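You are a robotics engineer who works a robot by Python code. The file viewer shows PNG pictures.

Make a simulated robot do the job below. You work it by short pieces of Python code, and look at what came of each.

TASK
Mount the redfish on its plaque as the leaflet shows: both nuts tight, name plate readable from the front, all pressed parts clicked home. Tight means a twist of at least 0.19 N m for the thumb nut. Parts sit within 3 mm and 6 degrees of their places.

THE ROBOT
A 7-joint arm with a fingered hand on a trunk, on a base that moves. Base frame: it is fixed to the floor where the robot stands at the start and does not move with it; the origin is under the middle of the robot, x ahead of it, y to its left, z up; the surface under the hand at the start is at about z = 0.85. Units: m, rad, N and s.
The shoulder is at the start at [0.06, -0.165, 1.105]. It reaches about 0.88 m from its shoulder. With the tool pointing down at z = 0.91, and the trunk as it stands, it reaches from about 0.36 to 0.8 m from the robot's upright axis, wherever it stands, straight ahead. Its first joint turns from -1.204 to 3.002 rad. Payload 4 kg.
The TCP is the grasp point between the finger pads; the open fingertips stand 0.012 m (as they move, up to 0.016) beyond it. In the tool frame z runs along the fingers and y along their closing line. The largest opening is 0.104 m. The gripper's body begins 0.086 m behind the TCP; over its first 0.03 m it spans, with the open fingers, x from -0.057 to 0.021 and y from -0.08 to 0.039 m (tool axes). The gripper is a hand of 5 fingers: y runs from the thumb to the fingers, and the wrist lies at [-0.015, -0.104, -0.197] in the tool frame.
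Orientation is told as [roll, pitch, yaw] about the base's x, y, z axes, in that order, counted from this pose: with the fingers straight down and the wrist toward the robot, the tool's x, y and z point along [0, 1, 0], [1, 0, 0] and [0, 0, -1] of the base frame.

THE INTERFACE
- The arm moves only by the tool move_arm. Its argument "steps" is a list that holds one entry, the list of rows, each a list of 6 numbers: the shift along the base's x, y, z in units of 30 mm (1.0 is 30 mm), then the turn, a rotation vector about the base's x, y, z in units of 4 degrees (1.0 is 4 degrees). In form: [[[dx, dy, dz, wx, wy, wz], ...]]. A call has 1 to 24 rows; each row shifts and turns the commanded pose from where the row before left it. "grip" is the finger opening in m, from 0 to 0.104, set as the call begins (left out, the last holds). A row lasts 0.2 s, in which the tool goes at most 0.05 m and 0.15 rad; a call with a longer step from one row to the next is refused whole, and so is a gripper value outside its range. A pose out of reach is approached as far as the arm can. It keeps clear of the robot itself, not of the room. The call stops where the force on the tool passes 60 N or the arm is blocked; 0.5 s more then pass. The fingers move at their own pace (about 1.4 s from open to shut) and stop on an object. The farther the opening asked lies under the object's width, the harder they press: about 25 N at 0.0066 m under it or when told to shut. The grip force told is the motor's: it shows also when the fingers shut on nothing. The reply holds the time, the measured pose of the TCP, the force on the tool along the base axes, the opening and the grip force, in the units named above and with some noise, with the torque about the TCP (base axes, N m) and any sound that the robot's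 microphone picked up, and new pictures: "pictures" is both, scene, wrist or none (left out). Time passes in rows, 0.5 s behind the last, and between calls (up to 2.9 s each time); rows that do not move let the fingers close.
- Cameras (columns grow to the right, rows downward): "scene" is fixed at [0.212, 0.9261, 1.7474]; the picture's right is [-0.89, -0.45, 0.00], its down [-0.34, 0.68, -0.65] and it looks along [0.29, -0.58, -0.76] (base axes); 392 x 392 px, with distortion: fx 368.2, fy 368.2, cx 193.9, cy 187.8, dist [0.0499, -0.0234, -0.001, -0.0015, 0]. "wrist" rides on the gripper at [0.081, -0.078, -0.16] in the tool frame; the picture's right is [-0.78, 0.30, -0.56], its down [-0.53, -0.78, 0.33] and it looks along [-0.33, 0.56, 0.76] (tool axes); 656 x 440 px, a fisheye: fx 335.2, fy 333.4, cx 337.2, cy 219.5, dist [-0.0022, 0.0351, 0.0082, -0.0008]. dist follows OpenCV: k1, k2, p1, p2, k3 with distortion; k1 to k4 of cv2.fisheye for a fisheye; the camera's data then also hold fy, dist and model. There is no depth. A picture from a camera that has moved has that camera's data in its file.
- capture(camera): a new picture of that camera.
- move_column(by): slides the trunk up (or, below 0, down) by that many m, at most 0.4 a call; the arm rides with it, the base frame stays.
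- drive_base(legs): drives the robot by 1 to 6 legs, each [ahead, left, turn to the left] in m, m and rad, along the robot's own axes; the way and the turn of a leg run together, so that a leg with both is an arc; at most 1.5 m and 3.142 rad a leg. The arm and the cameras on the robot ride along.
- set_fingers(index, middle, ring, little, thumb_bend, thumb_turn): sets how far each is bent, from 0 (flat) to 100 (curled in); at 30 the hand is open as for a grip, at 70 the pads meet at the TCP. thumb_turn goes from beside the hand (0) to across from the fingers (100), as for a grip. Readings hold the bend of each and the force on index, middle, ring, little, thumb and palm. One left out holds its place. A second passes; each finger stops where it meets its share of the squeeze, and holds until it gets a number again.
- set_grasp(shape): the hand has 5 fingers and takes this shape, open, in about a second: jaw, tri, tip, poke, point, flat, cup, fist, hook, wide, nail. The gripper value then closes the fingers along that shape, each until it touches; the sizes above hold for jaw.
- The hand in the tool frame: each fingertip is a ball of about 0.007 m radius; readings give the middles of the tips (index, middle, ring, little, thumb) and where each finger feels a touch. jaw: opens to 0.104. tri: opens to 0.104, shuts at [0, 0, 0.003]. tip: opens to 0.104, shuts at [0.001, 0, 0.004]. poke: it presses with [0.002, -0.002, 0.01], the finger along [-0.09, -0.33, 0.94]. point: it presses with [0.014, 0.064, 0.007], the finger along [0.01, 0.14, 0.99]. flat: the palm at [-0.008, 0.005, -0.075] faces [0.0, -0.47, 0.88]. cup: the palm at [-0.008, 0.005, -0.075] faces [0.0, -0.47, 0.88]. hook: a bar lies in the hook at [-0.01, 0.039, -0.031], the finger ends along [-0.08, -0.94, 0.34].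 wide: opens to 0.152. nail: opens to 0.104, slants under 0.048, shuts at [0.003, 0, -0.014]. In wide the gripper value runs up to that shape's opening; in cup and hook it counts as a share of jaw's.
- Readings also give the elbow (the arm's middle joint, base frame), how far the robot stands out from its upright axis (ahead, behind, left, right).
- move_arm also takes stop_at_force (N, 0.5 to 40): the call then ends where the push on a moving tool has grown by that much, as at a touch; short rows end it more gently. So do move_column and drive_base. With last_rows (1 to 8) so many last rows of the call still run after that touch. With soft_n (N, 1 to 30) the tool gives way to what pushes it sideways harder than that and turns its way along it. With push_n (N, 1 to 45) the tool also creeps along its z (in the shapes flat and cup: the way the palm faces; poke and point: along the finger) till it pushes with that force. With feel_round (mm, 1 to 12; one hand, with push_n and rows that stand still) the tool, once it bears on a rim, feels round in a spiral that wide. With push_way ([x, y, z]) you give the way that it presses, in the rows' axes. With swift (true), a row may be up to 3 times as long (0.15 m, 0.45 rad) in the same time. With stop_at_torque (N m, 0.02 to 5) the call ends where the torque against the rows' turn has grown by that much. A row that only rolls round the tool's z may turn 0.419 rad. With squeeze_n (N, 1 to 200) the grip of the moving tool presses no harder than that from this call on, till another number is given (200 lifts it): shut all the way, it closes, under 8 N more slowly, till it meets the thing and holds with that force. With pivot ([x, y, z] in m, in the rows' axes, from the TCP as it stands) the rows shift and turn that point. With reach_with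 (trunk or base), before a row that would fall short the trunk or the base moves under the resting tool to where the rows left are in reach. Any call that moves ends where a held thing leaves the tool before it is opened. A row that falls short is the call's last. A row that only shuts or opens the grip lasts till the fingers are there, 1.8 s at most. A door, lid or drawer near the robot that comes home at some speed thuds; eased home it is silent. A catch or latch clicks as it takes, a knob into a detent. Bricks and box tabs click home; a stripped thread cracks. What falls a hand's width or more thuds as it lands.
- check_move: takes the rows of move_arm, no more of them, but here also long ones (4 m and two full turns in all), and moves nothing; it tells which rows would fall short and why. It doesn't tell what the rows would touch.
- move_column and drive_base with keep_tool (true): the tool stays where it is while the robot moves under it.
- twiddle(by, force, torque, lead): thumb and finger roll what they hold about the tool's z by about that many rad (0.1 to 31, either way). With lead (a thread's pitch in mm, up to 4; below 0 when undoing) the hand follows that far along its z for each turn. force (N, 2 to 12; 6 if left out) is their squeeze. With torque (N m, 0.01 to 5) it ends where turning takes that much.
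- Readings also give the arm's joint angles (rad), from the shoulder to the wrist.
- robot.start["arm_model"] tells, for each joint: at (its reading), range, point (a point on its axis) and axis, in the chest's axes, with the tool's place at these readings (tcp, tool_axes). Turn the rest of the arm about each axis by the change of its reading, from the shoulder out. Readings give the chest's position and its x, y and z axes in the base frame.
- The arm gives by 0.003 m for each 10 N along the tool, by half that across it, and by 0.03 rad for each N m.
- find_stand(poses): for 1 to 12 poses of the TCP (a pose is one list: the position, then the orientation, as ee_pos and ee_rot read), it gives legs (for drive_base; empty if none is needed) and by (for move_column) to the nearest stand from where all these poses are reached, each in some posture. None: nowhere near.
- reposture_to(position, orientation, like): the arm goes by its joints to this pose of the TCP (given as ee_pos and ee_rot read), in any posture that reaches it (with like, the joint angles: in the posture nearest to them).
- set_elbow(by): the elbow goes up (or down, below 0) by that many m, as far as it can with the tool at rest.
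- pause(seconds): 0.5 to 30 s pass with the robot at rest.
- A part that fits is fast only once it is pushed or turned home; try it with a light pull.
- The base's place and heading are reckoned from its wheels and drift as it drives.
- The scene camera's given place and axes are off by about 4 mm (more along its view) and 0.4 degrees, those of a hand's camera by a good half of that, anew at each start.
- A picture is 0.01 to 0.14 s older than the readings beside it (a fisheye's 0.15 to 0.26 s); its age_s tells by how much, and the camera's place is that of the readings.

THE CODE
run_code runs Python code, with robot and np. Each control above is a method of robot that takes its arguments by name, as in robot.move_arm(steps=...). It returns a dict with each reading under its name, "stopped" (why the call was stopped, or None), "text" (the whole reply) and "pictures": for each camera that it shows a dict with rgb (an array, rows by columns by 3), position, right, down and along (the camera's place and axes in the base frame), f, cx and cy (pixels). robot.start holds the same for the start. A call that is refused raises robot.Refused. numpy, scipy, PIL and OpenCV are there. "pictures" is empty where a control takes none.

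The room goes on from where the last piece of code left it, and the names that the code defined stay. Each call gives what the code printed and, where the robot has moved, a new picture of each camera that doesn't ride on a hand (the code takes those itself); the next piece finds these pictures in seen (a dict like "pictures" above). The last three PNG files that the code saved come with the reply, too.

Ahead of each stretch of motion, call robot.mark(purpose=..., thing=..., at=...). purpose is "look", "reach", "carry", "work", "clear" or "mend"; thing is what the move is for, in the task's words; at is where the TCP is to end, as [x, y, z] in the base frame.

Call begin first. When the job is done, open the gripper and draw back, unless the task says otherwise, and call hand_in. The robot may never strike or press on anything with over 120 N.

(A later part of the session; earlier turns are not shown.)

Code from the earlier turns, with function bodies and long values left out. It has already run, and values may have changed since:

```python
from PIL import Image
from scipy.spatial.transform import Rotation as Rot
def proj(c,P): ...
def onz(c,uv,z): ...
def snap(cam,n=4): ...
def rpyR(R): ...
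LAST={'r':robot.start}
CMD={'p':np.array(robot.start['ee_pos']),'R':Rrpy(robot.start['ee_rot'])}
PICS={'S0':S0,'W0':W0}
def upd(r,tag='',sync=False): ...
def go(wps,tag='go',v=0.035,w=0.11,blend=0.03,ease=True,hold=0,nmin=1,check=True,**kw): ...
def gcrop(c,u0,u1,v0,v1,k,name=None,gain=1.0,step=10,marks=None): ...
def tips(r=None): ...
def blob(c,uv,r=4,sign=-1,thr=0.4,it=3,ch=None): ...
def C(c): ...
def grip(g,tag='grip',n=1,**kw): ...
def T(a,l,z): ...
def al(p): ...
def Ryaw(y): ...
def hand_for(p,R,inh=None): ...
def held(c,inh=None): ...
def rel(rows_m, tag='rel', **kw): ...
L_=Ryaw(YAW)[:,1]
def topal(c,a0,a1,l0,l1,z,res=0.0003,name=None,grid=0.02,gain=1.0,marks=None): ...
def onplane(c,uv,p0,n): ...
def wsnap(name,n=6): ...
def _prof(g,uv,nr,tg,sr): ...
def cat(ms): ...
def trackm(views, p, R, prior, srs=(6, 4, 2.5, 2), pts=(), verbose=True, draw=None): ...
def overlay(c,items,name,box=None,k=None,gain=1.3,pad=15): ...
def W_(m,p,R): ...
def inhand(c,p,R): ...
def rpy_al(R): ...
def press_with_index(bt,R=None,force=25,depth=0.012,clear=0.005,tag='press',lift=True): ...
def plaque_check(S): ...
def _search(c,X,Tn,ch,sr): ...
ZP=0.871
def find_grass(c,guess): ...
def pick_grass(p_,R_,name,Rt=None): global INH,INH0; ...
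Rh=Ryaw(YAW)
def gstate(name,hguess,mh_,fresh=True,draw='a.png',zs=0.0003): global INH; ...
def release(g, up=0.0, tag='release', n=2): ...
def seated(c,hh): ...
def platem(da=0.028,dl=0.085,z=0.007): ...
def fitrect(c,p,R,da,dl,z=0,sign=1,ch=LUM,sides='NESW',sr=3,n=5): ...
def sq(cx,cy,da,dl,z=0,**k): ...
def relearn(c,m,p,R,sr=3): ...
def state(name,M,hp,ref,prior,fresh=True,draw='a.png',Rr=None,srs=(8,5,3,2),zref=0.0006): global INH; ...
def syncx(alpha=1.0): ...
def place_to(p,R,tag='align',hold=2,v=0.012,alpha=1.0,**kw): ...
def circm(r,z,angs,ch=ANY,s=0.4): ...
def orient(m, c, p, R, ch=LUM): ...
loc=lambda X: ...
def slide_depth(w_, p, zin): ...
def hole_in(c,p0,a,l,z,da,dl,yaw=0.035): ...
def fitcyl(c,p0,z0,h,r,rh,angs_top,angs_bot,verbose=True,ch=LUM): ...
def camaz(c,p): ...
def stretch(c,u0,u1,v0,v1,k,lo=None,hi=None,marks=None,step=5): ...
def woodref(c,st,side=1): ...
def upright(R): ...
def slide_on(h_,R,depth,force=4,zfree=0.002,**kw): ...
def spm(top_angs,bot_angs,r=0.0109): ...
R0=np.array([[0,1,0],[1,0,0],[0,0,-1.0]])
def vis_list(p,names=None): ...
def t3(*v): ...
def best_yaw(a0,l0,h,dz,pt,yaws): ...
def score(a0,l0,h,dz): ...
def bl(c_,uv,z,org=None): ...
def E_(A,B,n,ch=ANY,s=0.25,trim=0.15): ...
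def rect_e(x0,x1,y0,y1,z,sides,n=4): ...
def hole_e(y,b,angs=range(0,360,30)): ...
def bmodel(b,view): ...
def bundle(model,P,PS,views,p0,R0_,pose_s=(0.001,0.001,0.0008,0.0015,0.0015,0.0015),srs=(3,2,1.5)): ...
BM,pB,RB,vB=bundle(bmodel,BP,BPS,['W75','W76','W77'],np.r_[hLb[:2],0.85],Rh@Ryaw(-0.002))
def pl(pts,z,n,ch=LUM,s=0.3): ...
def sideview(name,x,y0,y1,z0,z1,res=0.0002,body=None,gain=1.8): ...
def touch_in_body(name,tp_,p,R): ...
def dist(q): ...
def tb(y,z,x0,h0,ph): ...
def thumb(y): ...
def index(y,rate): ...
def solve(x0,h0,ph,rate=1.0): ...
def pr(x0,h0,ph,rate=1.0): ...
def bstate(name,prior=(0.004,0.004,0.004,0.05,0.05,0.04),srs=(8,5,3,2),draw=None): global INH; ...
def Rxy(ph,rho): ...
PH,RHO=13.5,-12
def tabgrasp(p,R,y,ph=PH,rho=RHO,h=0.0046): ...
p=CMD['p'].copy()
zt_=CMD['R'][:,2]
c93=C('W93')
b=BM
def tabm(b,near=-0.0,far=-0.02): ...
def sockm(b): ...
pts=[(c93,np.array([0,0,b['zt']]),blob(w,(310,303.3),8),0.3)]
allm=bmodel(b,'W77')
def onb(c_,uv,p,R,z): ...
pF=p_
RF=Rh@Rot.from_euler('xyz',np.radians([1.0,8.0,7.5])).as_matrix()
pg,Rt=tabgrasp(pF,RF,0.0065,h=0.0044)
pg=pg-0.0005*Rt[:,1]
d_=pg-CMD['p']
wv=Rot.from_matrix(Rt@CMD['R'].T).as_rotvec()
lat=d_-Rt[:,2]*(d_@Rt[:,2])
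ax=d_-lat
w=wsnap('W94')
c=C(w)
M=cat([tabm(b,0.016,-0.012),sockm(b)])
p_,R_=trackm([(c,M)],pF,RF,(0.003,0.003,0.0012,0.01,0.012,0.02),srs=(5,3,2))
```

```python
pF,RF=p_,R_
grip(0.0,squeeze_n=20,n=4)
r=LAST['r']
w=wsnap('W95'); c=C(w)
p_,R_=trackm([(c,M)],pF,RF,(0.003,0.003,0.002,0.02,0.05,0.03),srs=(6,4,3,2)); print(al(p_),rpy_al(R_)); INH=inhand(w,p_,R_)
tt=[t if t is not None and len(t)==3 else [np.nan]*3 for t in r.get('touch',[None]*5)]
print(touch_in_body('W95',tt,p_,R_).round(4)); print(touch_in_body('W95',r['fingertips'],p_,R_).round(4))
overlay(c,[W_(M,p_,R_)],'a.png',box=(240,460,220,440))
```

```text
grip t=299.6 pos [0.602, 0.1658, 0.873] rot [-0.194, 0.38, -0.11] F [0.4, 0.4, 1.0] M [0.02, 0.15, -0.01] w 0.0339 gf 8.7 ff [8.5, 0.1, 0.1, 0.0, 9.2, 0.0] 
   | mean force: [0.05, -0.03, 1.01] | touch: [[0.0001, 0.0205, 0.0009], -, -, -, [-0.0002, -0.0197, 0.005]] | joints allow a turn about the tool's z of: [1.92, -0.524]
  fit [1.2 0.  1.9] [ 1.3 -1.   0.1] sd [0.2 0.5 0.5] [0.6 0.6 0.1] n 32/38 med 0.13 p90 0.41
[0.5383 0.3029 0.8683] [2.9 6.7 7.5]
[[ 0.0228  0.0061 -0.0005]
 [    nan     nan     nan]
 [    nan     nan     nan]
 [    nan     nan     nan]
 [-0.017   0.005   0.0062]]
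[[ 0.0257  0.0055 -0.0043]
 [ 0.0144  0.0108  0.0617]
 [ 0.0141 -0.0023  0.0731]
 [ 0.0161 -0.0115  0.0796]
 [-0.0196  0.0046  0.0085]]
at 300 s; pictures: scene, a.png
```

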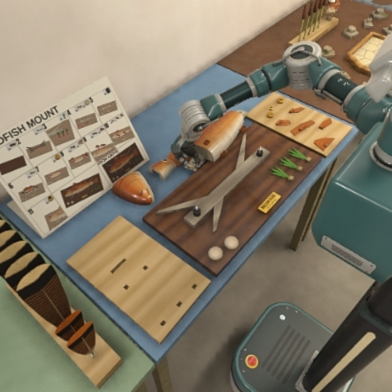

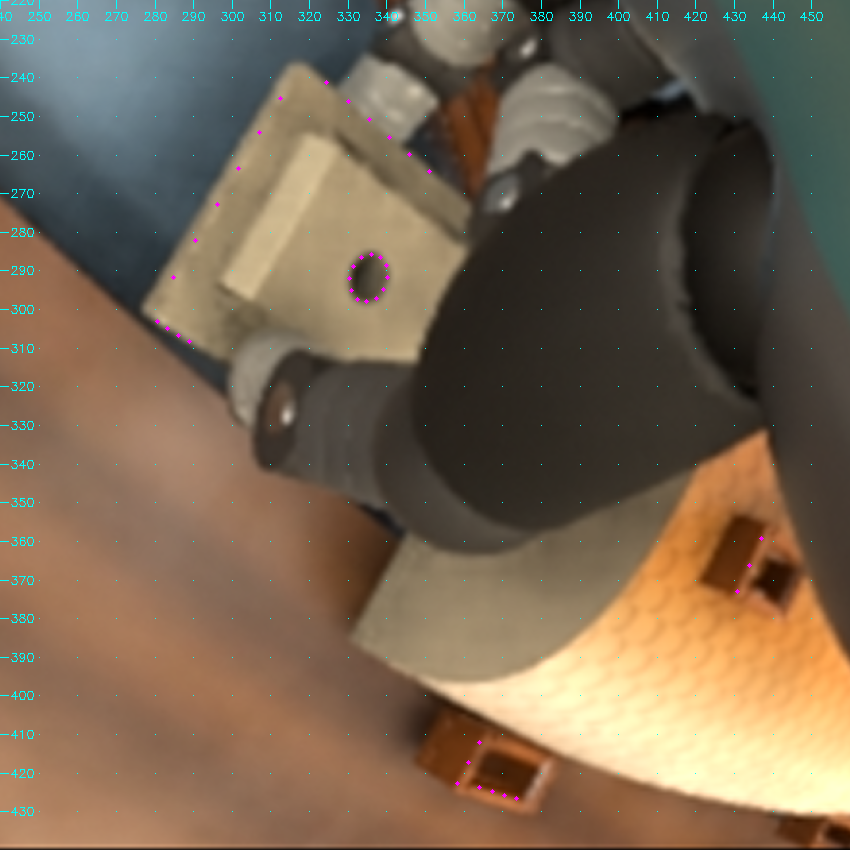

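```python
TABM=M
def tstate(name,M=None,prior=(0.002,0.002,0.001,0.15,0.1,0.1),srs=(8,5,3,2),draw=None,guess=None,pts=()):
    global INH
    M=TABM if M is None else M
    w_=wsnap(name); c_=C(w_); p,R=trackm([(c_,M)],*(guess or held(w_,INH)),prior,srs=srs,pts=[(c_,)+q for q in pts]); INH=inhand(w_,p,R)
    r=LAST['r']; tt=[t if t is not None and len(t)==3 else [np.nan]*3 for t in r.get('touch',[None]*5)]
    tc=touch_in_body(name,[[0,0,0],tt[0],tt[4]],p,R)*1e3
    print(name,'t',r['t'],al(p),rpy_al(R),'tcp',tc[0].round(1),'touch',tc[1].round(1),tc[2].round(1),'hand rel',np.degrees(Rot.from_matrix(INH[1].T@R0.T).as_euler('xyz')).round(1))
    if draw: overlay(c_,[W_(M,p,R)],draw,box=(200,480,200,440))
    return p,R
robot.mark(purpose="carry",thing="body",at=[float(x) for x in T(0.394,0.466,0.905)])
rel([(0,0,0)]*2+[(0,0,0.004)]*3+[(0,0,0)]*3,tag='test lift',grip=0.0,squeeze_n=20)
p_,R_=tstate('W96',draw='a.png')
upd(robot.pause(seconds=1.5),'pause'); p_,R_=tstate('W97',draw='b.png')
```

```text
test lift t=301.4 pos [0.6007, 0.1638, 0.8859] rot [-0.194, 0.38, -0.11] F [0.3, -1.2, -1.8] M [0.01, 0.12, 0.0] w 0.0327 gf 19.7 ff [16.1, 0.0, 0.1, 0.0, 16.5, 0.0] 
   | mean force: [-0.18, -0.35, -2.21] | touch: [[0.0003, 0.0203, 0.0], -, -, -, [0.0008, -0.0172, 0.0041]] | joints allow a turn about the tool's z of: [1.92, -0.524]
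  fit [0.9 0.6 0.4] [-1.3 -6.   0.7] sd [0.1 0.4 0.4] [0.6 0.6 0.1] n 30/38 med 0.18 p90 0.83
W96 t 301.4 [0.5382 0.3029 0.8814] [1.7 0.6 7.9] tcp [2.9 5.5 5.1] touch [21.8  5.6 -2.3] [-14.6   5.6   7.4] hand rel [-12.9  21.2  -0.7]
pause t=302.9 pos [0.6012, 0.1654, 0.8863] rot [-0.197, 0.385, -0.112] F [0.1, 0.4, 1.7] M [0.02, 0.35, 0.07] w 0.0292 gf 20.4 ff [16.6, 0.0, 0.0, 0.0, 17.3, 0.0] 
   | mean force: [-0.72, -0.04, 0.84] | touch: [[0.0016, 0.023, -0.0089], -, -, -, [0.0015, -0.013, 0.0019]]
  fit [-2.2  1.2  1.3] [-1.4 -5.2  0.4] sd [0.1 0.4 0.4] [0.8 1.  0.2] n 26/38 med 0.30 p90 1.31
W97 t 302.9 [0.5368 0.3041 0.8834] [ 0.1 -4.3  8.2] tcp [5.5 4.2 3.4] touch [29.8  7.3  0.8] [-7.1  5.4  7.3] hand rel [-11.4  26.4  -0.5]
at 303 s; pictures: scene, a.png, b.png
```

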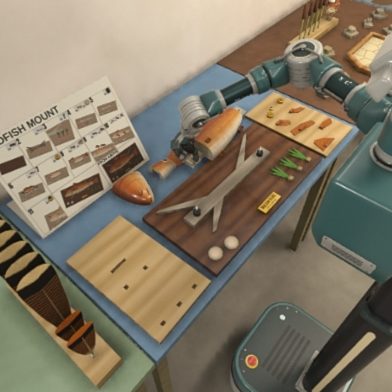

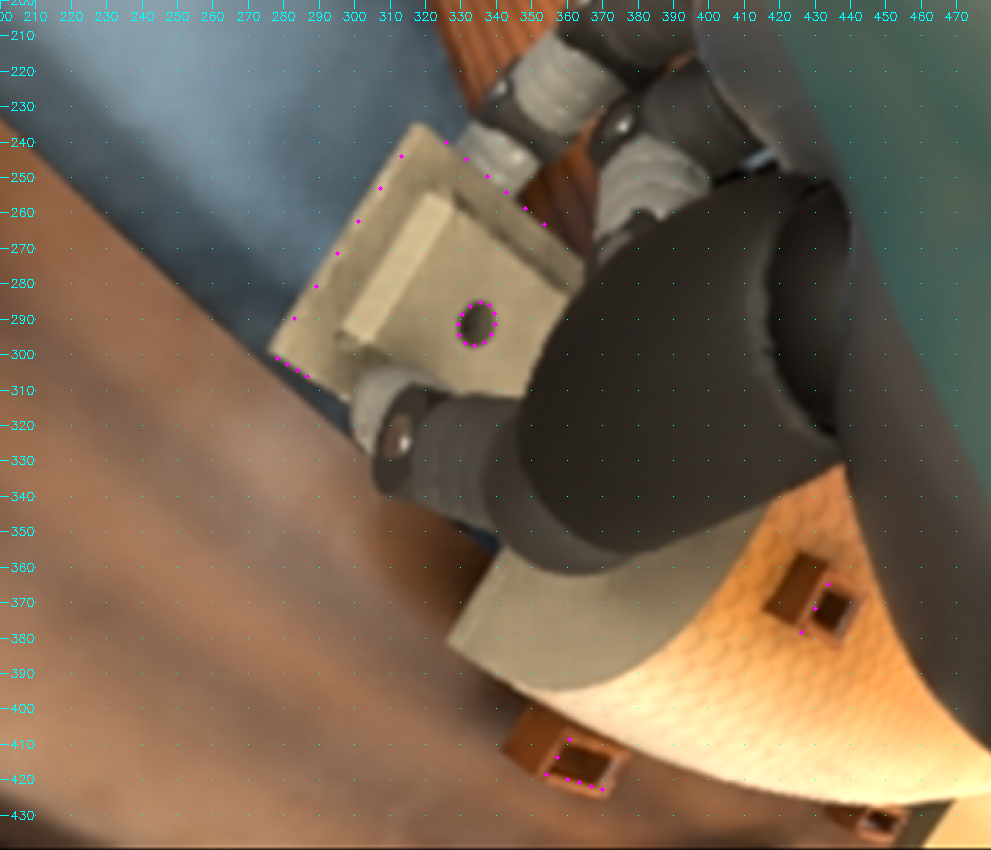

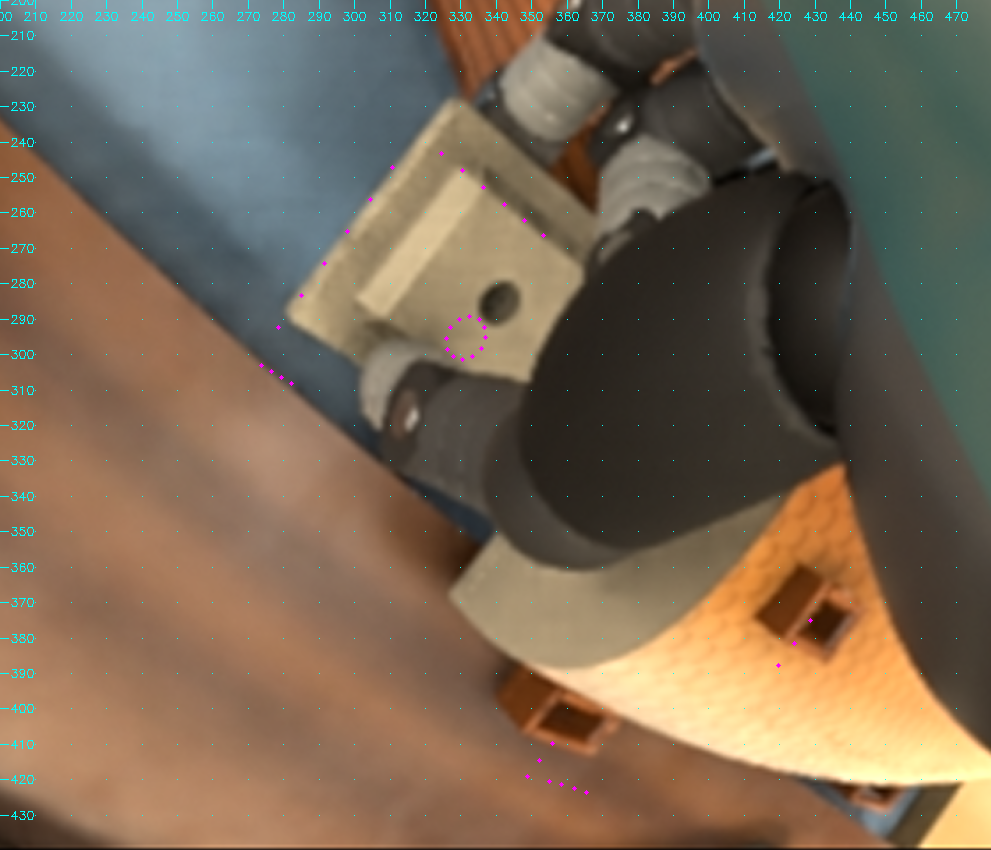

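```python
w=PICS['W97']; c=C(w); r=LAST['r']; print(r['fingertips'],r['bend'])
a=gcrop(w,270,380,215,325,9,gain=1.4); Image.fromarray(a).save('b.png')
gcrop(w,320,470,345,440,7,'c.png',gain=1.3)
b=BM
pts=[(np.array([0,0,b['zt']]),blob(w,(341,285),8),0.3),(np.array([b['wf'],b['yL'],b['zf']]),(329.3,227),0.7),(np.array([-b['wf'],b['yL'],b['zf']]),(281.5,288),0.7),
     (np.array([b['px0'],-0.0741,b['zs']]),(348.5,406.5),0.8),(np.array([b['px0'],b['py0'],b['zs']]),(368,413),0.8),(np.array([b['cx0'],-0.058,b['zp']]),(423.5,379.5),0.8),(np.array([b['cx0'],b['cy0'],b['zp']]),(434,387),0.8)]
p_,R_=trackm([(c,tabm(b,0.016,-0.012))],p_,R_,(0.01,0.01,0.002,0.2,0.3,0.1),srs=(3,2),pts=[(c,)+q for q in pts]); print(al(p_),rpy_al(R_)); INH=inhand(w,p_,R_)
tt=[t if t is not None and len(t)==3 else [np.nan]*3 for t in r.get('touch',[None]*5)]
print(touch_in_body('W97',tt,p_,R_).round(4)); print(touch_in_body('W97',r['fingertips'],p_,R_).round(4))
for nm,X in dict(near=(-0.057,-0.15,0),far=(0.062,-0.15,0),nearL=(-0.054,-0.04,0),pelv=(-0.07,-0.085,0),anal=(-0.0625,-0.25,0),tabR=(-0.022,-0.343,0),tabR2=(0.022,-0.343,0)).items(): print(nm,al(p_+R_@np.array(X)))
overlay(c,[W_(bmodel(b,'W77'),p_,R_)],'a.png',box=(200,480,200,440))
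```

```text
[[0.002, 0.0184, 0.0023], [-0.0086, -0.0018, -0.0587], [-0.0254, -0.0043, -0.0651], [-0.0369, -0.0061, -0.0714], [0.0003, -0.0178, 0.0019]] [63.0, 100.0, 100.0, 100.0, 59.0, 100.0]
  fit [ 8.5 -0.7 -0.1] [ 2.9 -2.8 -0.2] sd [0.1 0.4 0.4] [0.4 0.4 0.2] n 22/28 med 0.19 p90 0.79
[0.5453 0.3046 0.8838] [ 3.  -7.   7.9]
[[ 0.0213  0.0081 -0.0006]
 [    nan     nan     nan]
 [    nan     nan     nan]
 [    nan     nan     nan]
 [-0.0153  0.0064  0.0078]]
[[ 0.0119  0.006  -0.0079]
 [ 0.0244  0.0109  0.0559]
 [ 0.0268 -0.0038  0.0662]
 [ 0.0293 -0.0134  0.075 ]
 [-0.0194  0.0054  0.0104]]
near [0.5109 0.1486 0.869 ]
far [0.6279 0.1648 0.8836]
nearL [0.498  0.2577 0.8751]
pelv [0.4888 0.211  0.8708]
anal [0.5199 0.049  0.8631]
tabR [ 0.5731 -0.0374  0.8632]
tabR2 [ 0.6164 -0.0314  0.8686]
at 303 s; pictures: b.png, c.png, a.png
```

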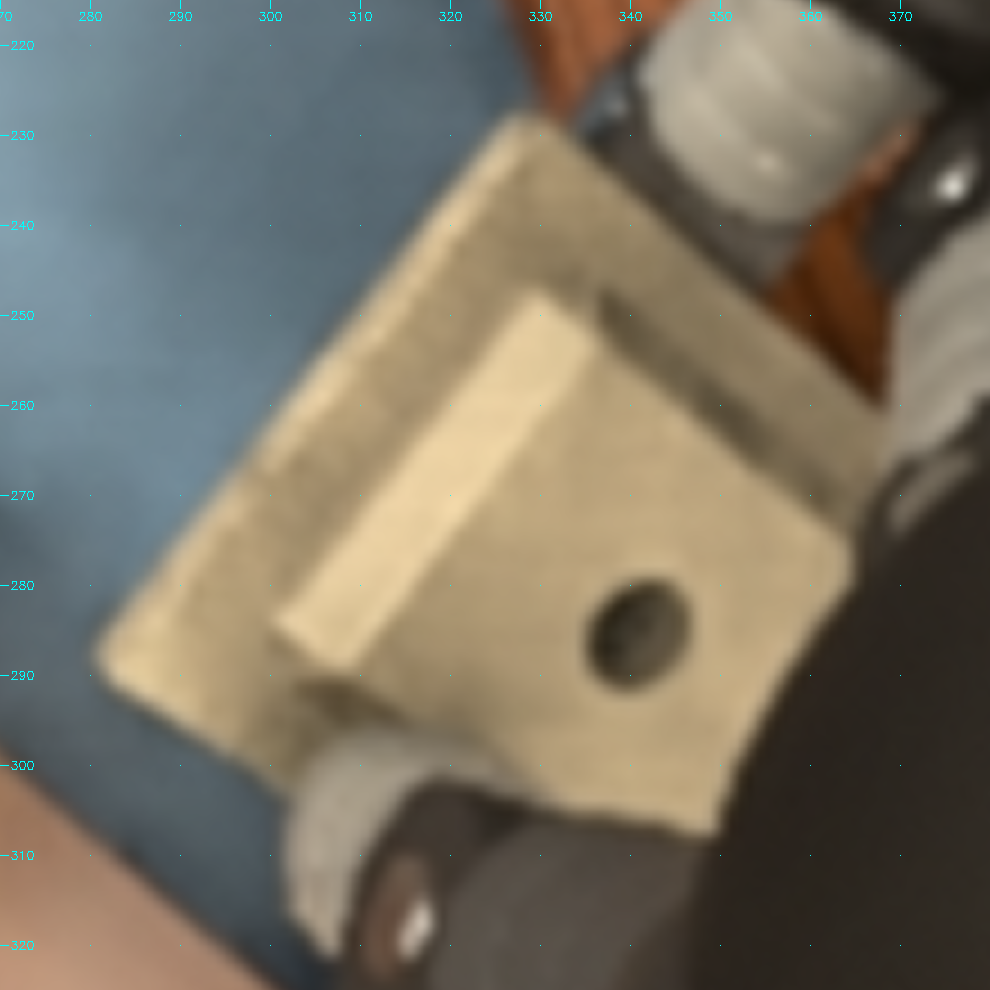

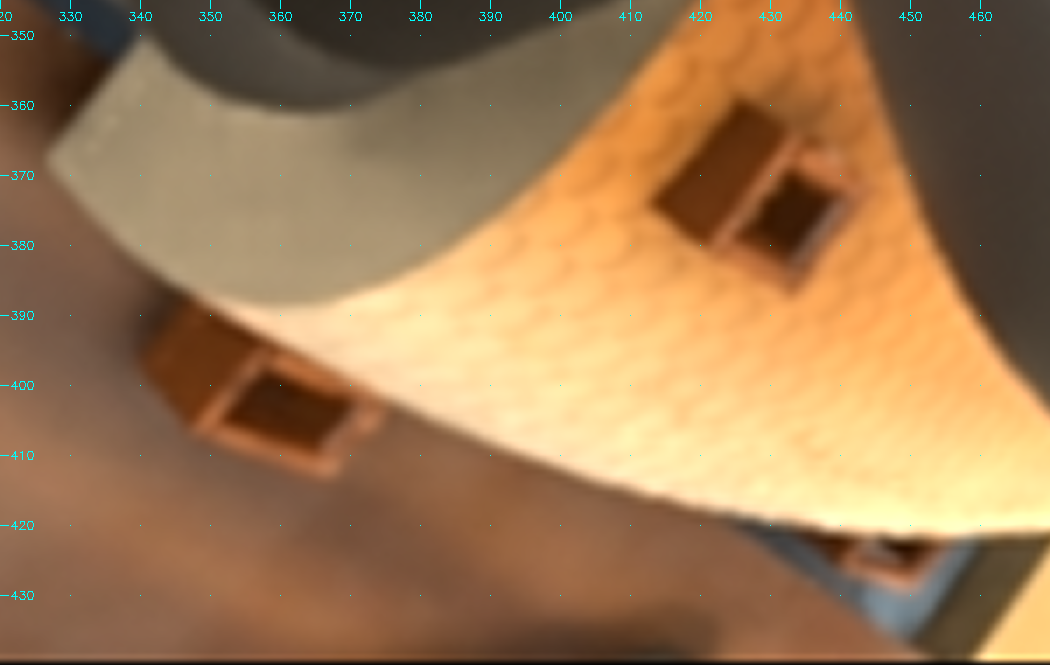

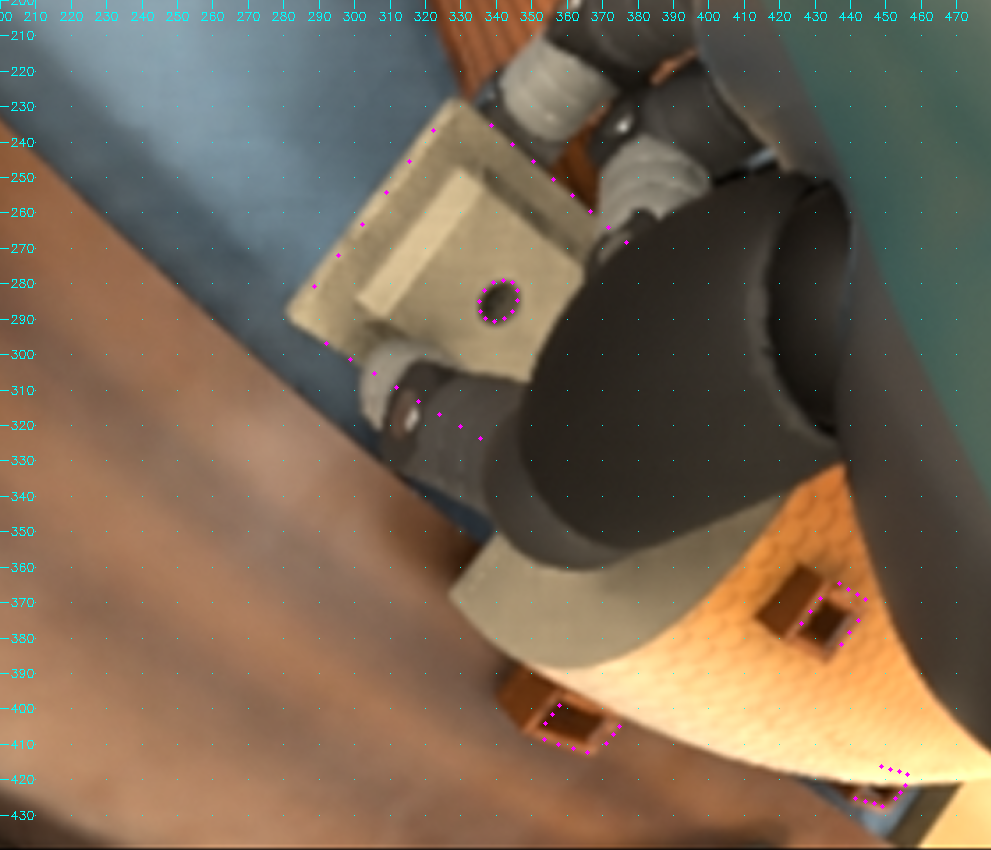

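```python
def Rb(beta,roll,yaw): return Rh@Ryaw(np.radians(yaw))@Rot.from_euler('x',np.radians(beta)).as_matrix()@Rot.from_euler('y',np.radians(roll)).as_matrix()
def rolled(inh,deg,piv=(0.022,0,0)):
    ip,iR=inh; D=Rot.from_euler('y',np.radians(deg)).as_matrix(); piv=np.array(piv); return ip+iR@(piv-D@piv),iR@D
def tract(wps,tail,L=0.335):
    out=[]; tail=np.array(tail,float)
    for a_,b_ in zip(wps[:-1],wps[1:]):
        a_=np.array(a_);b_=np.array(b_)
        for t in np.linspace(0,1,200)[1:]:
            q=a_+(b_-a_)*t; d=q-tail; tail=q-d/np.linalg.norm(d)*L
        d=q-tail; out.append((q.round(3),tail.round(3),round(np.degrees(np.arctan2(-d[0],d[1])),1)))
    return out
t0=al(p_+R_@[0,-0.343,0])[:2]; h0=al(p_)[:2]
for wps in ([h0,(0.391,0.46)],[h0,(0.47,0.335),(0.41,0.39),(0.391,0.46)],[h0,(0.45,0.32),(0.385,0.38),(0.375,0.44),(0.391,0.46)],[h0,(0.43,0.31),(0.36,0.37),(0.35,0.45),(0.391,0.46)]):
    print(tract(wps,t0))
INHp=rolled(INH,-4)
for a_,l_,z_,be,ya in [(0.545,0.305,0.932,13.8,8),(0.45,0.32,0.935,13,23),(0.385,0.38,0.938,12.5,27),(0.391,0.46,0.938,11.5,20),(0.391,0.46,0.91,7,20)]:
    pt,Rt=hand_for(T(a_,l_,z_),Rb(be,0,ya),INHp); d_=pt-CMD['p']; wv=Rot.from_matrix(Rt@CMD['R'].T).as_rotvec()
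    print(al(pt),np.degrees(rpyR(Rt)).round(1),robot.check_move(steps=[[[float(x) for x in np.r_[d_/0.03,wv/np.radians(4)]]]])['text'][:230])
```

```text
[(array([0.391, 0.46 ]), array([0.534, 0.157]), np.float64(25.3))]
[(array([0.47 , 0.335]), array([0.582, 0.019]), np.float64(19.5)), (array([0.41, 0.39]), array([0.554, 0.087]), np.float64(25.4)), (array([0.391, 0.46 ]), array([0.524, 0.153]), np.float64(23.4))]
[(array([0.45, 0.32]), array([0.582, 0.012]), np.float64(23.2)), (array([0.385, 0.38 ]), array([0.546, 0.086]), np.float64(28.7)), (array([0.375, 0.44 ]), array([0.519, 0.138]), np.float64(25.5)), (array([0.391, 0.46 ]), array([0.515, 0.149]), np.float64(21.7))]
[(array([0.43, 0.31]), array([0.581, 0.011]), np.float64(26.7)), (array([0.36, 0.37]), array([0.538, 0.086]), np.float64(32.1)), (array([0.35, 0.45]), array([0.501, 0.151]), np.float64(26.9)), (array([0.391, 0.46 ]), array([0.504, 0.145]), np.float64(19.7))]
[0.5419 0.3083 0.9383] [ 1.5 32.5  0.7] every row is in reach
fingertips at the last pose, as now bent (base frame): [[0.615, 0.166, 0.927], [0.63, 0.154, 0.989], [0.631, 0.138, 0.995], [0.634, 0.126, 1.001], [0.584, 0.163, 0.946]]
[0.4461 0.3225 0.9412] [ 0.6 32.6 15.2] every row is in reach
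fingertips at the last pose, as now bent (base frame): [[0.524, 0.207, 0.93], [0.543, 0.2, 0.992], [0.547, 0.185, 0.998], [0.553, 0.174, 1.004], [0.495, 0.197, 0.949]]
[0.3809 0.3822 0.9442] [-0.  32.6 18.9] every row is in reach
fingertips at the last pose, as now bent (base frame): [[0.475, 0.281, 0.933], [0.494, 0.277, 0.995], [0.5, 0.262, 1.002], [0.506, 0.251, 1.007], [0.447, 0.27, 0.952]]
[0.3872 0.4628 0.9441] [-1.2 32.7 11.2] every row is in reach
fingertips at the last pose, as now bent (base frame): [[0.502, 0.356, 0.932], [0.52, 0.35, 0.995], [0.524, 0.335, 1.002], [0.529, 0.324, 1.008], [0.473, 0.348, 0.952]]
[0.387  0.4632 0.9158] [-6.5 33.   8.3] every row is in reach
fingertips at the last pose, as now bent (base frame): [[0.502, 0.356, 0.904], [0.52, 0.355, 0.967], [0.524, 0.34, 0.975], [0.528, 0.329, 0.982], [0.473, 0.35, 0.924]]
at 303 s; pictures: scene
```

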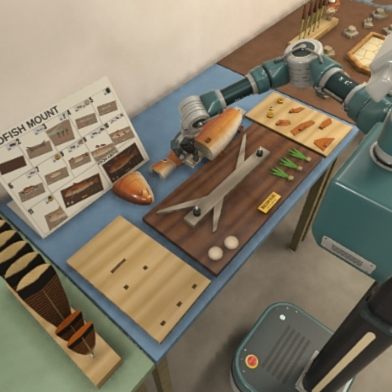

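```python
syncx(0.7)
pt,Rt=hand_for(T(0.543,0.302,0.932),Rb(13.8,0,8),INHp)
pm,Rm=hand_for(T(0.545,0.304,0.897),Rb(6.5,0,8),INHp)
go([(pm,Rm),(pt,Rt)],tag='raise',v=0.009,w=0.05,blend=0.008,hold=3,squeeze_n=18)
INH=INHp
w=wsnap('W98'); c=C(w); print(LAST['r']['fingertips'])
gcrop(w,0,656,0,440,1.7,'a.png',gain=1.2,step=50)
gcrop(w,260,470,205,440,4.5,'b.png',gain=1.3)
S=snap('scene',6); PICS['S13']=S; gcrop(S,150,280,90,200,8,'c.png',gain=1.2,step=20)
```

```text
raise t=305.8 pos [0.5987, 0.1618, 0.9362] rot [0.024, 0.559, 0.011] F [1.1, 0.2, -1.6] M [-0.06, 0.01, -0.01] w 0.017 gf 18.1 ff [13.3, 6.1, 0.0, 0.1, 14.1, 0.1] 
   | mean force: [0.22, -0.15, -2.02] | touch: [[0.0008, 0.0064, -0.0015], [-0.0087, 0.0178, -0.025], -, -, [0.0014, -0.0065, 0.0002]] | joints allow a turn about the tool's z of: [1.745, -0.349]
   err [-0.1  0.1 -2.1] [-0.11 -0.43  0.01]
[[0.0013, 0.0104, 0.002], [-0.007, -0.002, -0.0593], [-0.0254, -0.0043, -0.0651], [-0.0369, -0.0061, -0.0714], [0.0027, -0.0114, 0.0008]]
at 306 s; pictures: scene, a.png, b.png, c.png
```

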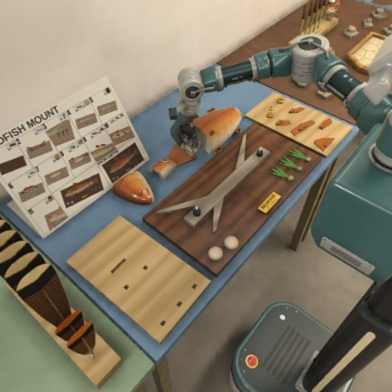

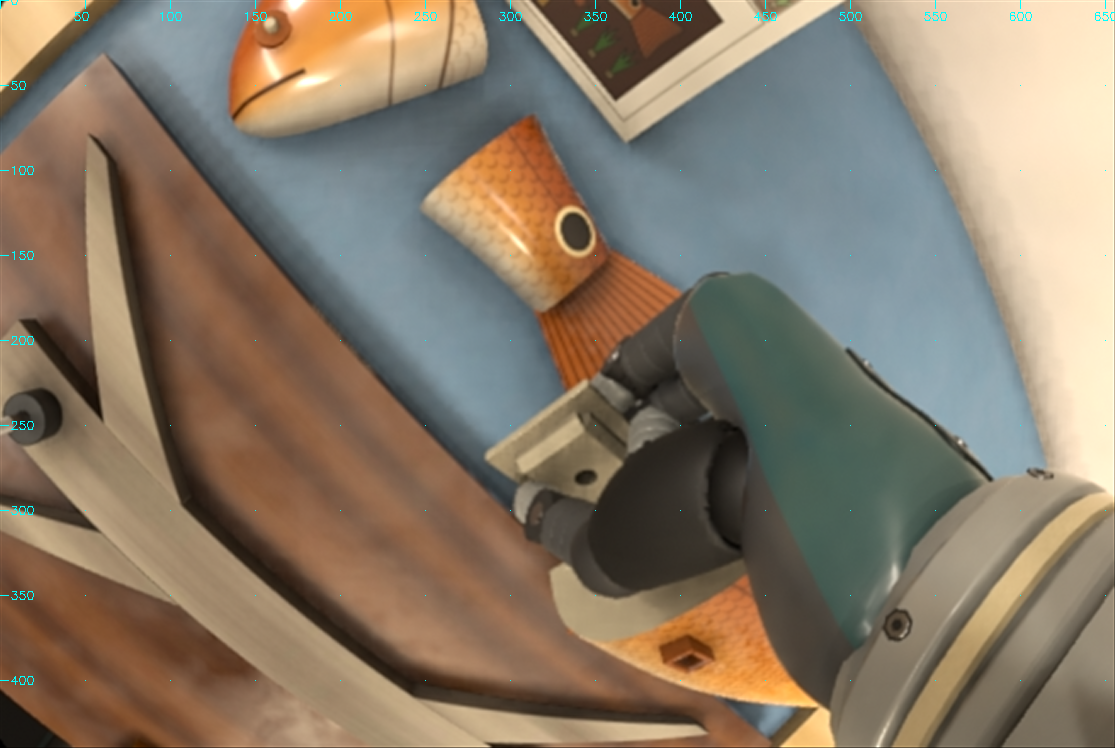

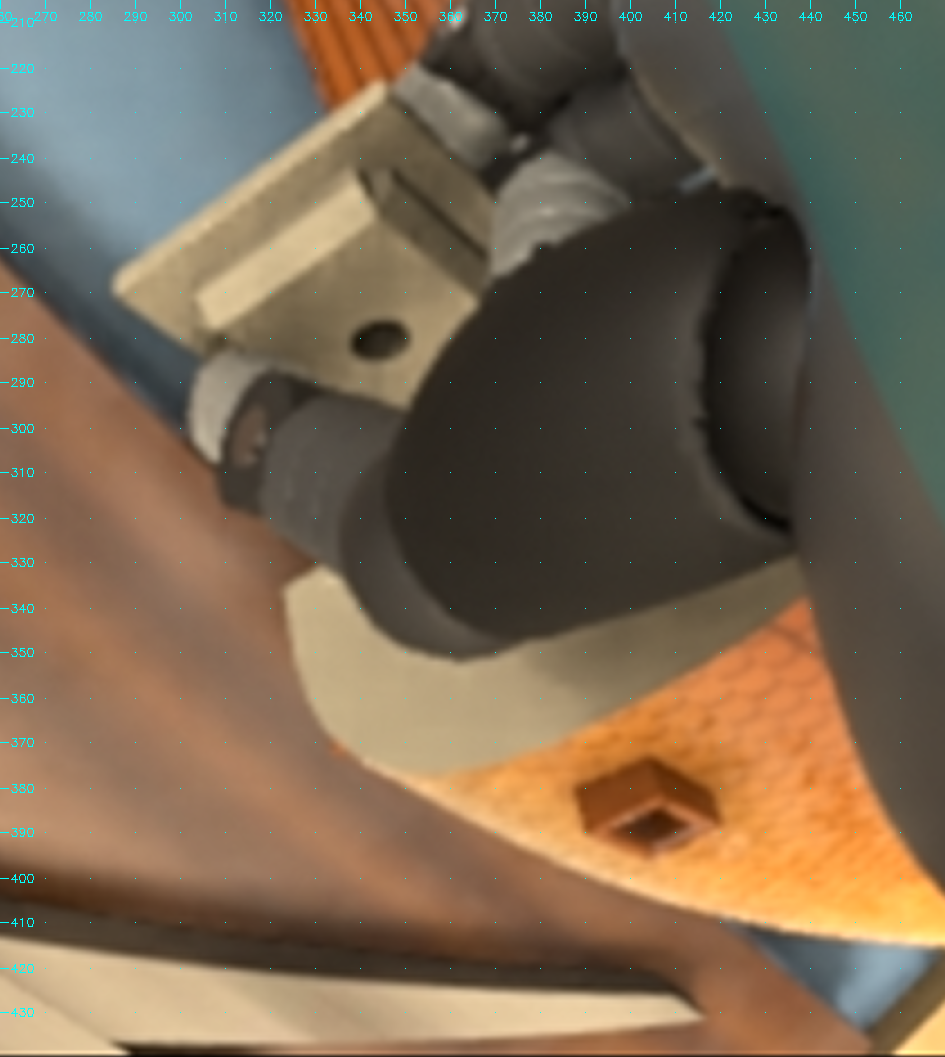

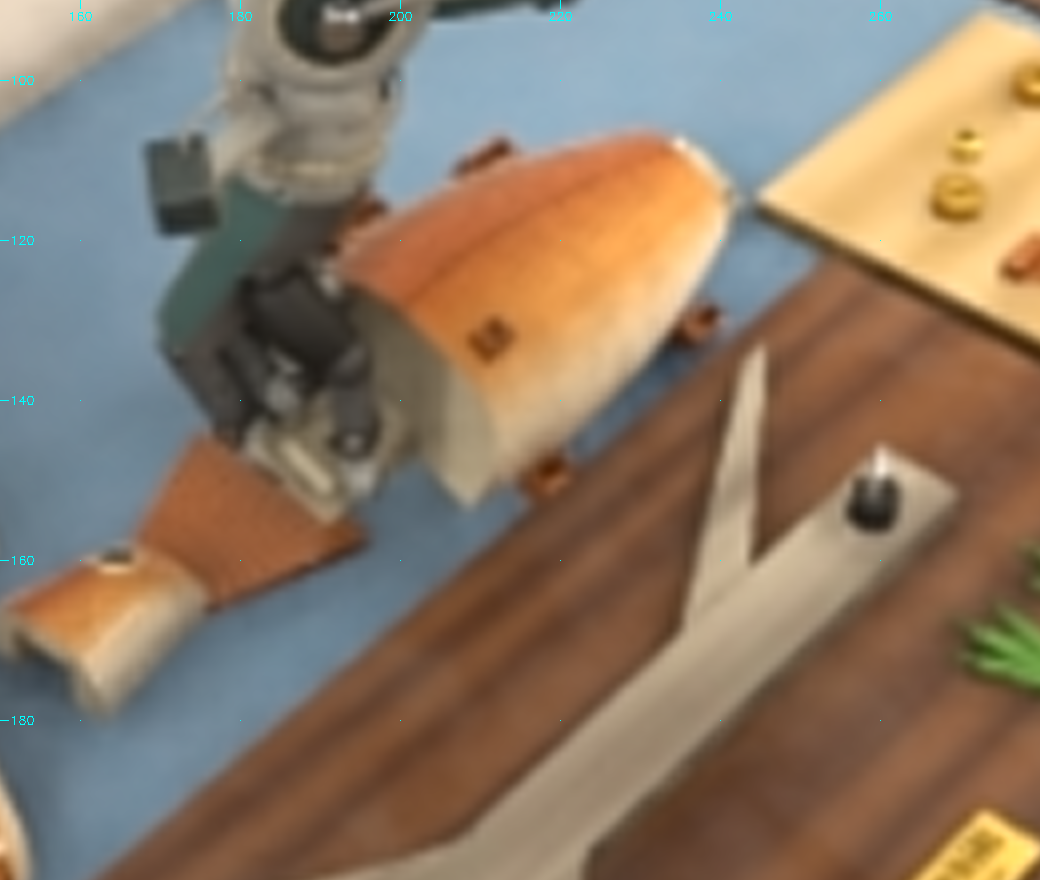

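```python
b=BM; r=LAST['r']
pts=[(np.array([0,0,b['zt']]),blob(w,(344.5,280.3),9),0.3),(np.array([b['wf'],b['yL'],b['zf']]),(346,224),0.8),(np.array([-b['wf'],b['yL'],b['zf']]),(286,270),0.8),
     (np.array([b['cx0'],-0.058,b['zp']]),(393,390),0.8),(np.array([b['cx1'],-0.058,b['zp']]),(405,381.5),0.8),(np.array([b['cx0'],b['cy0'],b['zp']]),(406,395),0.8),(np.array([b['cx1'],b['cy0'],b['zp']]),(420,387),0.8),
     (np.array([-0.054,-0.0405,0]),(331,331),3)]
cs=dict(C('S13')); cs['position']=np.array(cs['position'])+np.array([0.0025,-0.001,0])
spts=[(cs,np.array([-0.0635,-0.086,b['zs']]),(218.3,149),0.7),(cs,np.array([-0.0555,-0.237,b['zs']]),(237.8,130),0.7),(cs,np.array([-0.0127,-0.066,b['zp']]),(211.3,132),0.7),(cs,np.array([-0.054,-0.0405,0]),(208.5,153.5),0.7),(cs,np.array([0.061,-0.212,b['zs']]),(211,109.3),0.7)]
p_,R_=trackm([(c,tabm(b,0.018,0.0))],T(0.543,0.302,0.932),Rb(13,-25,8),(0.01,0.01,0.01,0.2,0.4,0.1),srs=(3,2),pts=[(c,)+q for q in pts]+spts); print(al(p_),rpy_al(R_)); INH=inhand(w,p_,R_)
print([(proj(q[0],p_+R_@q[1])-q[2]).round(1) for q in [(c,)+q for q in pts]+spts])
print('zxy',np.degrees(Rot.from_matrix(Rh.T@R_).as_euler('ZXY')).round(1))
tt=[t if t is not None and len(t)==3 else [np.nan]*3 for t in r.get('touch',[None]*5)]
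print(touch_in_body('W98',tt,p_,R_).round(4)); print(touch_in_body('W98',r['fingertips'],p_,R_).round(4))
OUT=dict(near=(-0.057,-0.15,0),far=(0.062,-0.15,0),nearL=(-0.054,-0.04,0),pelv=(-0.07,-0.098,0),anal=(-0.0625,-0.252,0),nearR=(-0.035,-0.277,0),tabR=(-0.022,-0.343,0),tabR2=(0.022,-0.343,0))
for nm,X in OUT.items(): print(nm,al(p_+R_@np.array(X)))
overlay(c,[W_(bmodel(b,'W77'),p_,R_)],'a.png',box=(200,480,200,440))
```

```text
fit [ 8.2  0.8 -0.8] [ 0.6 -1.5  0.4] sd [0.4 0.6 0.6] [0.4 0.6 0.3] n 26/28 med 0.17 p90 0.91
[0.5507 0.3032 0.9348] [ 14.9 -25.8   2. ]
[array([0.4, 0.3]), array([-1.4,  2.3]), array([-0.6,  0.6]), array([-2.8, -0.4]), array([ 2.9, -0.5]), array([-1.7,  0.1]), array([ 1.2, -0.1]), array([-10.5,   3.5]), array([ 1.2, -0.7]), array([-0.4, -0.1]), array([ 1.3, -0.3]), array([0.4, 0.5]), array([0.5, 0.2])]
zxy [  8.6  13.4 -26.6]
[[-0.0049  0.0051  0.001 ]
 [ 0.0224  0.0009  0.0041]
 [    nan     nan     nan]
 [    nan     nan     nan]
 [-0.0131  0.0057  0.0112]]
[[-0.0059  0.0047 -0.0042]
 [ 0.0407  0.011   0.0378]
 [ 0.0477 -0.0056  0.0452]
 [ 0.0542 -0.0153  0.0515]
 [-0.0163  0.007   0.0149]]
near [0.5213 0.1571 0.8753]
far [0.6283 0.1609 0.9272]
nearL [0.5079 0.263  0.9021]
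pelv [0.502  0.2067 0.8817]
anal [0.5312 0.0588 0.8493]
nearR [0.5596 0.0356 0.8556]
tabR [ 0.5809 -0.0274  0.846 ]
tabR2 [ 0.6204 -0.026   0.8651]
at 306 s; pictures: a.png
```

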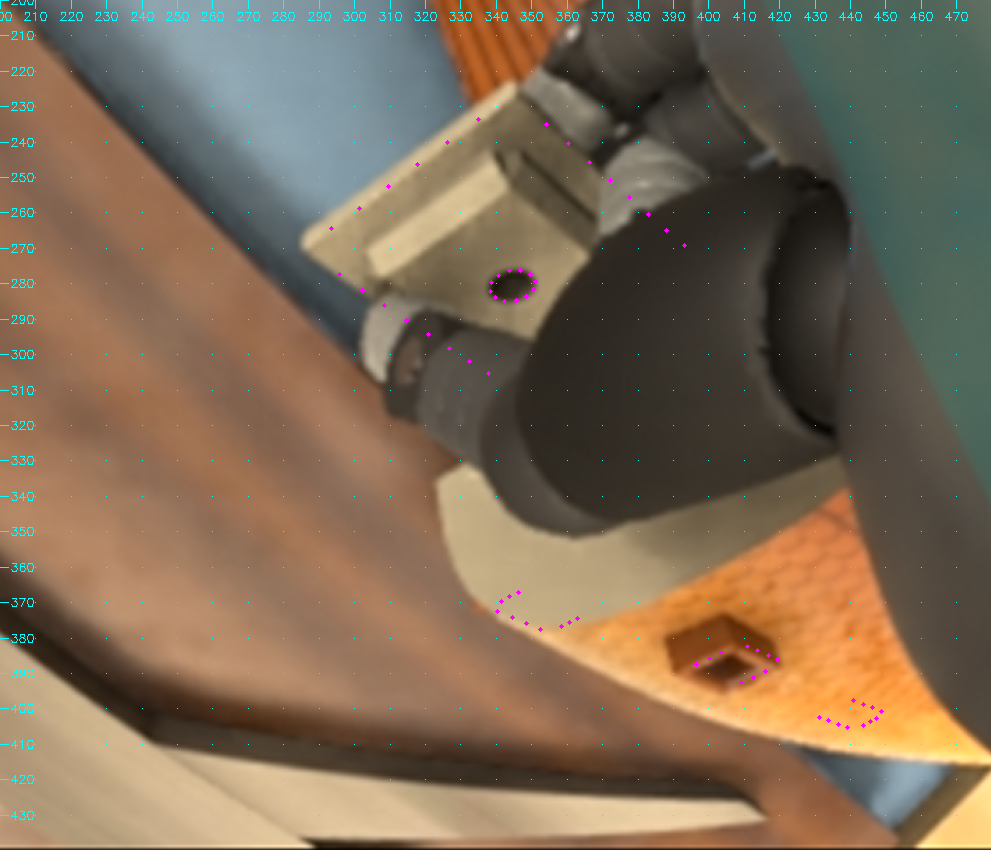

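```python
a=topal(C('W98'),0.25,0.66,0.0,0.62,0.882,res=0.00055,grid=0.02,name='a.png',gain=1.2)
b_=topal(C('S12'),0.2,0.66,-0.05,0.62,0.882,res=0.0006,grid=0.02,name='b.png',gain=1.2)
```

```text
at 306 s; pictures: a.png, b.png
```

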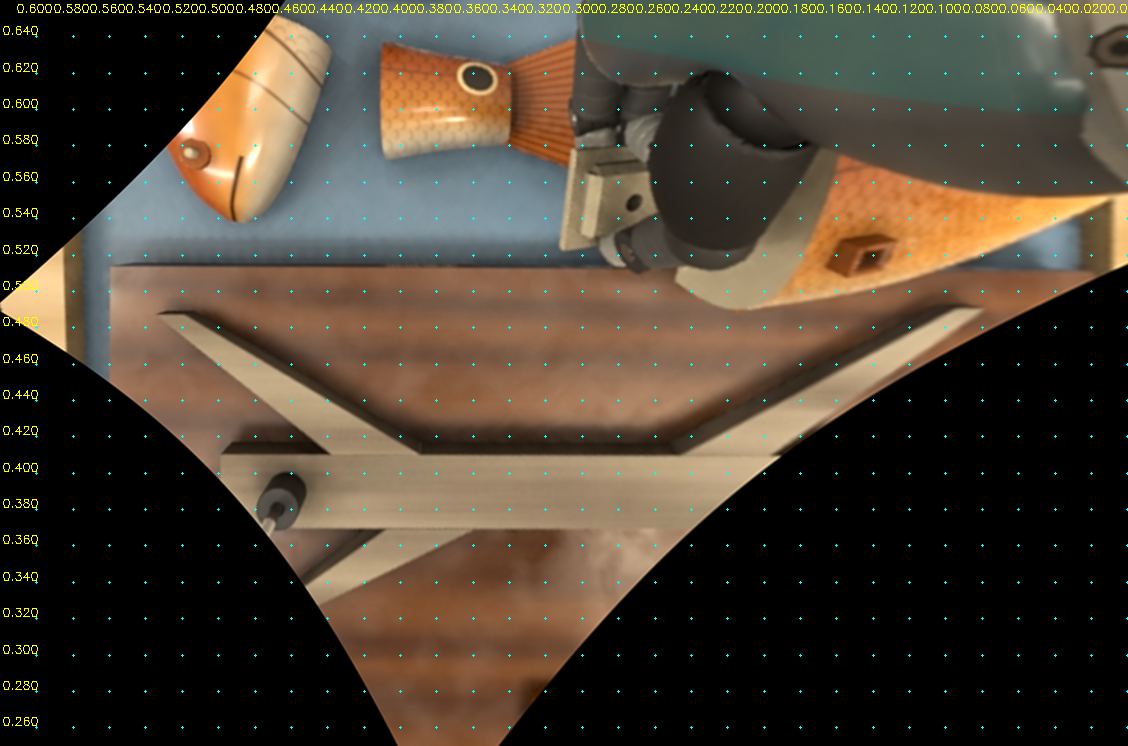

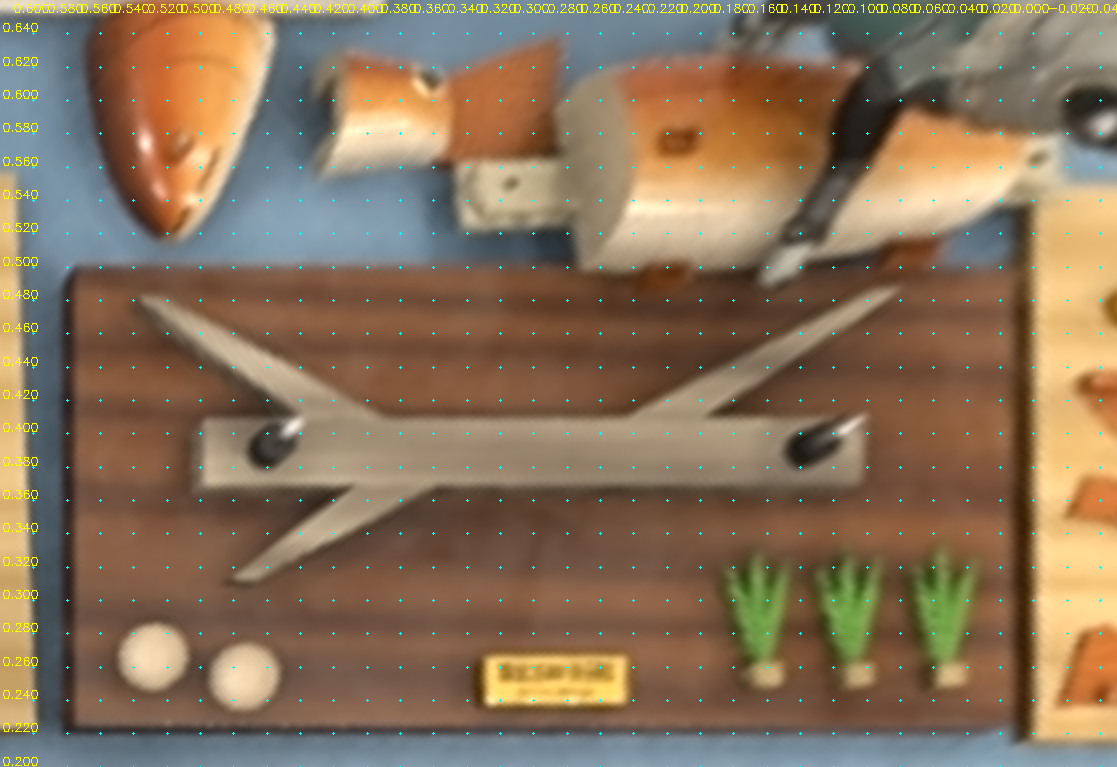

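```python
def chk(pt,Rt,n=260):
    d_=pt-CMD['p']; wv=Rot.from_matrix(Rt@CMD['R'].T).as_rotvec()
    t=robot.check_move(steps=[[[float(x) for x in np.r_[d_/0.03,wv/np.radians(4)]]]])['text']; return t.split('\n')[0][:n]
print(LAST['r']['joint angles']); print([j['range'] for j in robot.start['arm_model']['joints']] if 'joints' in robot.start['arm_model'] else robot.start['arm_model'])
for a_,l_,z_,be,ro,ya in [(0.55,0.303,0.935,14,-10,8),(0.55,0.303,0.935,14,0,8),(0.45,0.32,0.935,13,0,23),(0.385,0.38,0.938,12.5,0,27),(0.391,0.46,0.938,11.5,0,21),(0.391,0.46,0.91,7,0,21),(0.51,0.16,0.875,4,0,21)]:
    pt,Rt=hand_for(T(a_,l_,z_),Rb(be,ro,ya),INH)
    print(al(pt),np.degrees(rpyR(Rt)).round(1),chk(pt,Rt))
```

```text
[1.587, 0.504, -1.777, 1.351, -1.55, 1.297, -2.536]
{'at': [1.61111, 0.72553, -0.95888, 1.96943, -1.92702, 1.89229, -2.09544], 'range': [[-1.15192, 2.96706], [-0.40143, 2.56563], [-2.56563, 2.56563], [0.03491, 2.51327], [-2.86234, 2.86234], [-2.00713, 2.00713], [-3.00197, 3.00197]], 'point': [[0.0572, -0.0923, 0.0003], [0.0572, -0.1623, 0.0005], [0.1334, -0.23, 0.0039], [0.3216, -0.3756, 0.0238], [0.3586, -0.2988, 0.0839], [0.3994, -0.1196, 0.2005], [0.4327, -0.1198, 0.1568]], 'axis': [[0.0, -1.0, 0.0024], [0.0428, -0.0024, -0.9991], [0.7474, -0.6635, 0.0336], [-0.4159, -0.4278, 0.8025], [0.1873, 0.8232, 0.5359], [-0.689, 0.4989, -0.5257], [0.6051, -0.0032, -0.7962]], 'slides': [False, False, False, False, False, False, False], 'tcp': [0.5046, -0.1054, 0.0037], 'tool_axes': [[0.0001, 1.0, -0.004], [1.0, -0.0001, 0.0041], [0.0041, -0.004, -1.0]]}
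[0.5395 0.3046 0.9401] [ 5.9 47.9  6.8] every row is in reach
[0.5404 0.3043 0.9417] [10.3 57.2 12.7] every row is in reach
[0.4403 0.3189 0.9417] [ 8.5 57.5 26.2] every row is in reach
[0.3754 0.3783 0.9446] [ 7.6 57.7 29.5] every row is in reach
[0.3812 0.4594 0.9446] [ 5.8 58.  22. ] every row is in reach
[0.3811 0.4599 0.9163] [-2.6 58.9 14.8] every row is in reach
[0.4999 0.1602 0.8811] [-8.4 59.2  9.8] would fall short: row 1 (row 1: joint 7 at its end (1 is at the shoulder); short by 0.024 m and 0.087 rad; another posture of the arm reaches the last pose; with reach_with the robot looks for a place from which the rows are in reach)
at 306 s; pictures: scene
```

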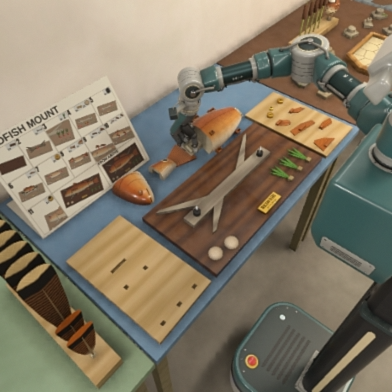

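```python
ys=np.array([-0.04,-0.074,-0.0741,-0.098,-0.0981,-0.15,-0.2,-0.222,-0.2221,-0.252,-0.2521,-0.277,-0.2771,-0.343]); xs=np.array([-0.054,-0.056,-0.07,-0.07,-0.057,-0.0555,-0.051,-0.049,-0.0625,-0.0625,-0.043,-0.035,-0.022,-0.022])
yy=np.linspace(-0.343,-0.04,200); OUTL=np.c_[np.interp(yy,ys[::-1],xs[::-1]),yy]; OUTL=np.vstack([OUTL,np.c_[np.linspace(-0.022,0.022,12),np.full(12,-0.343)],np.c_[np.linspace(-0.0625,-0.043,8),np.full(8,-0.252)]])
from matplotlib.path import Path as MPath
```

```text
Traceback (most recent call last):
  File "code164", line 3, in <module>
    from matplotlib.path import Path as MPath
ModuleNotFoundError: No module named 'matplotlib'
at 306 s; pictures: none, as the robot has not moved
```

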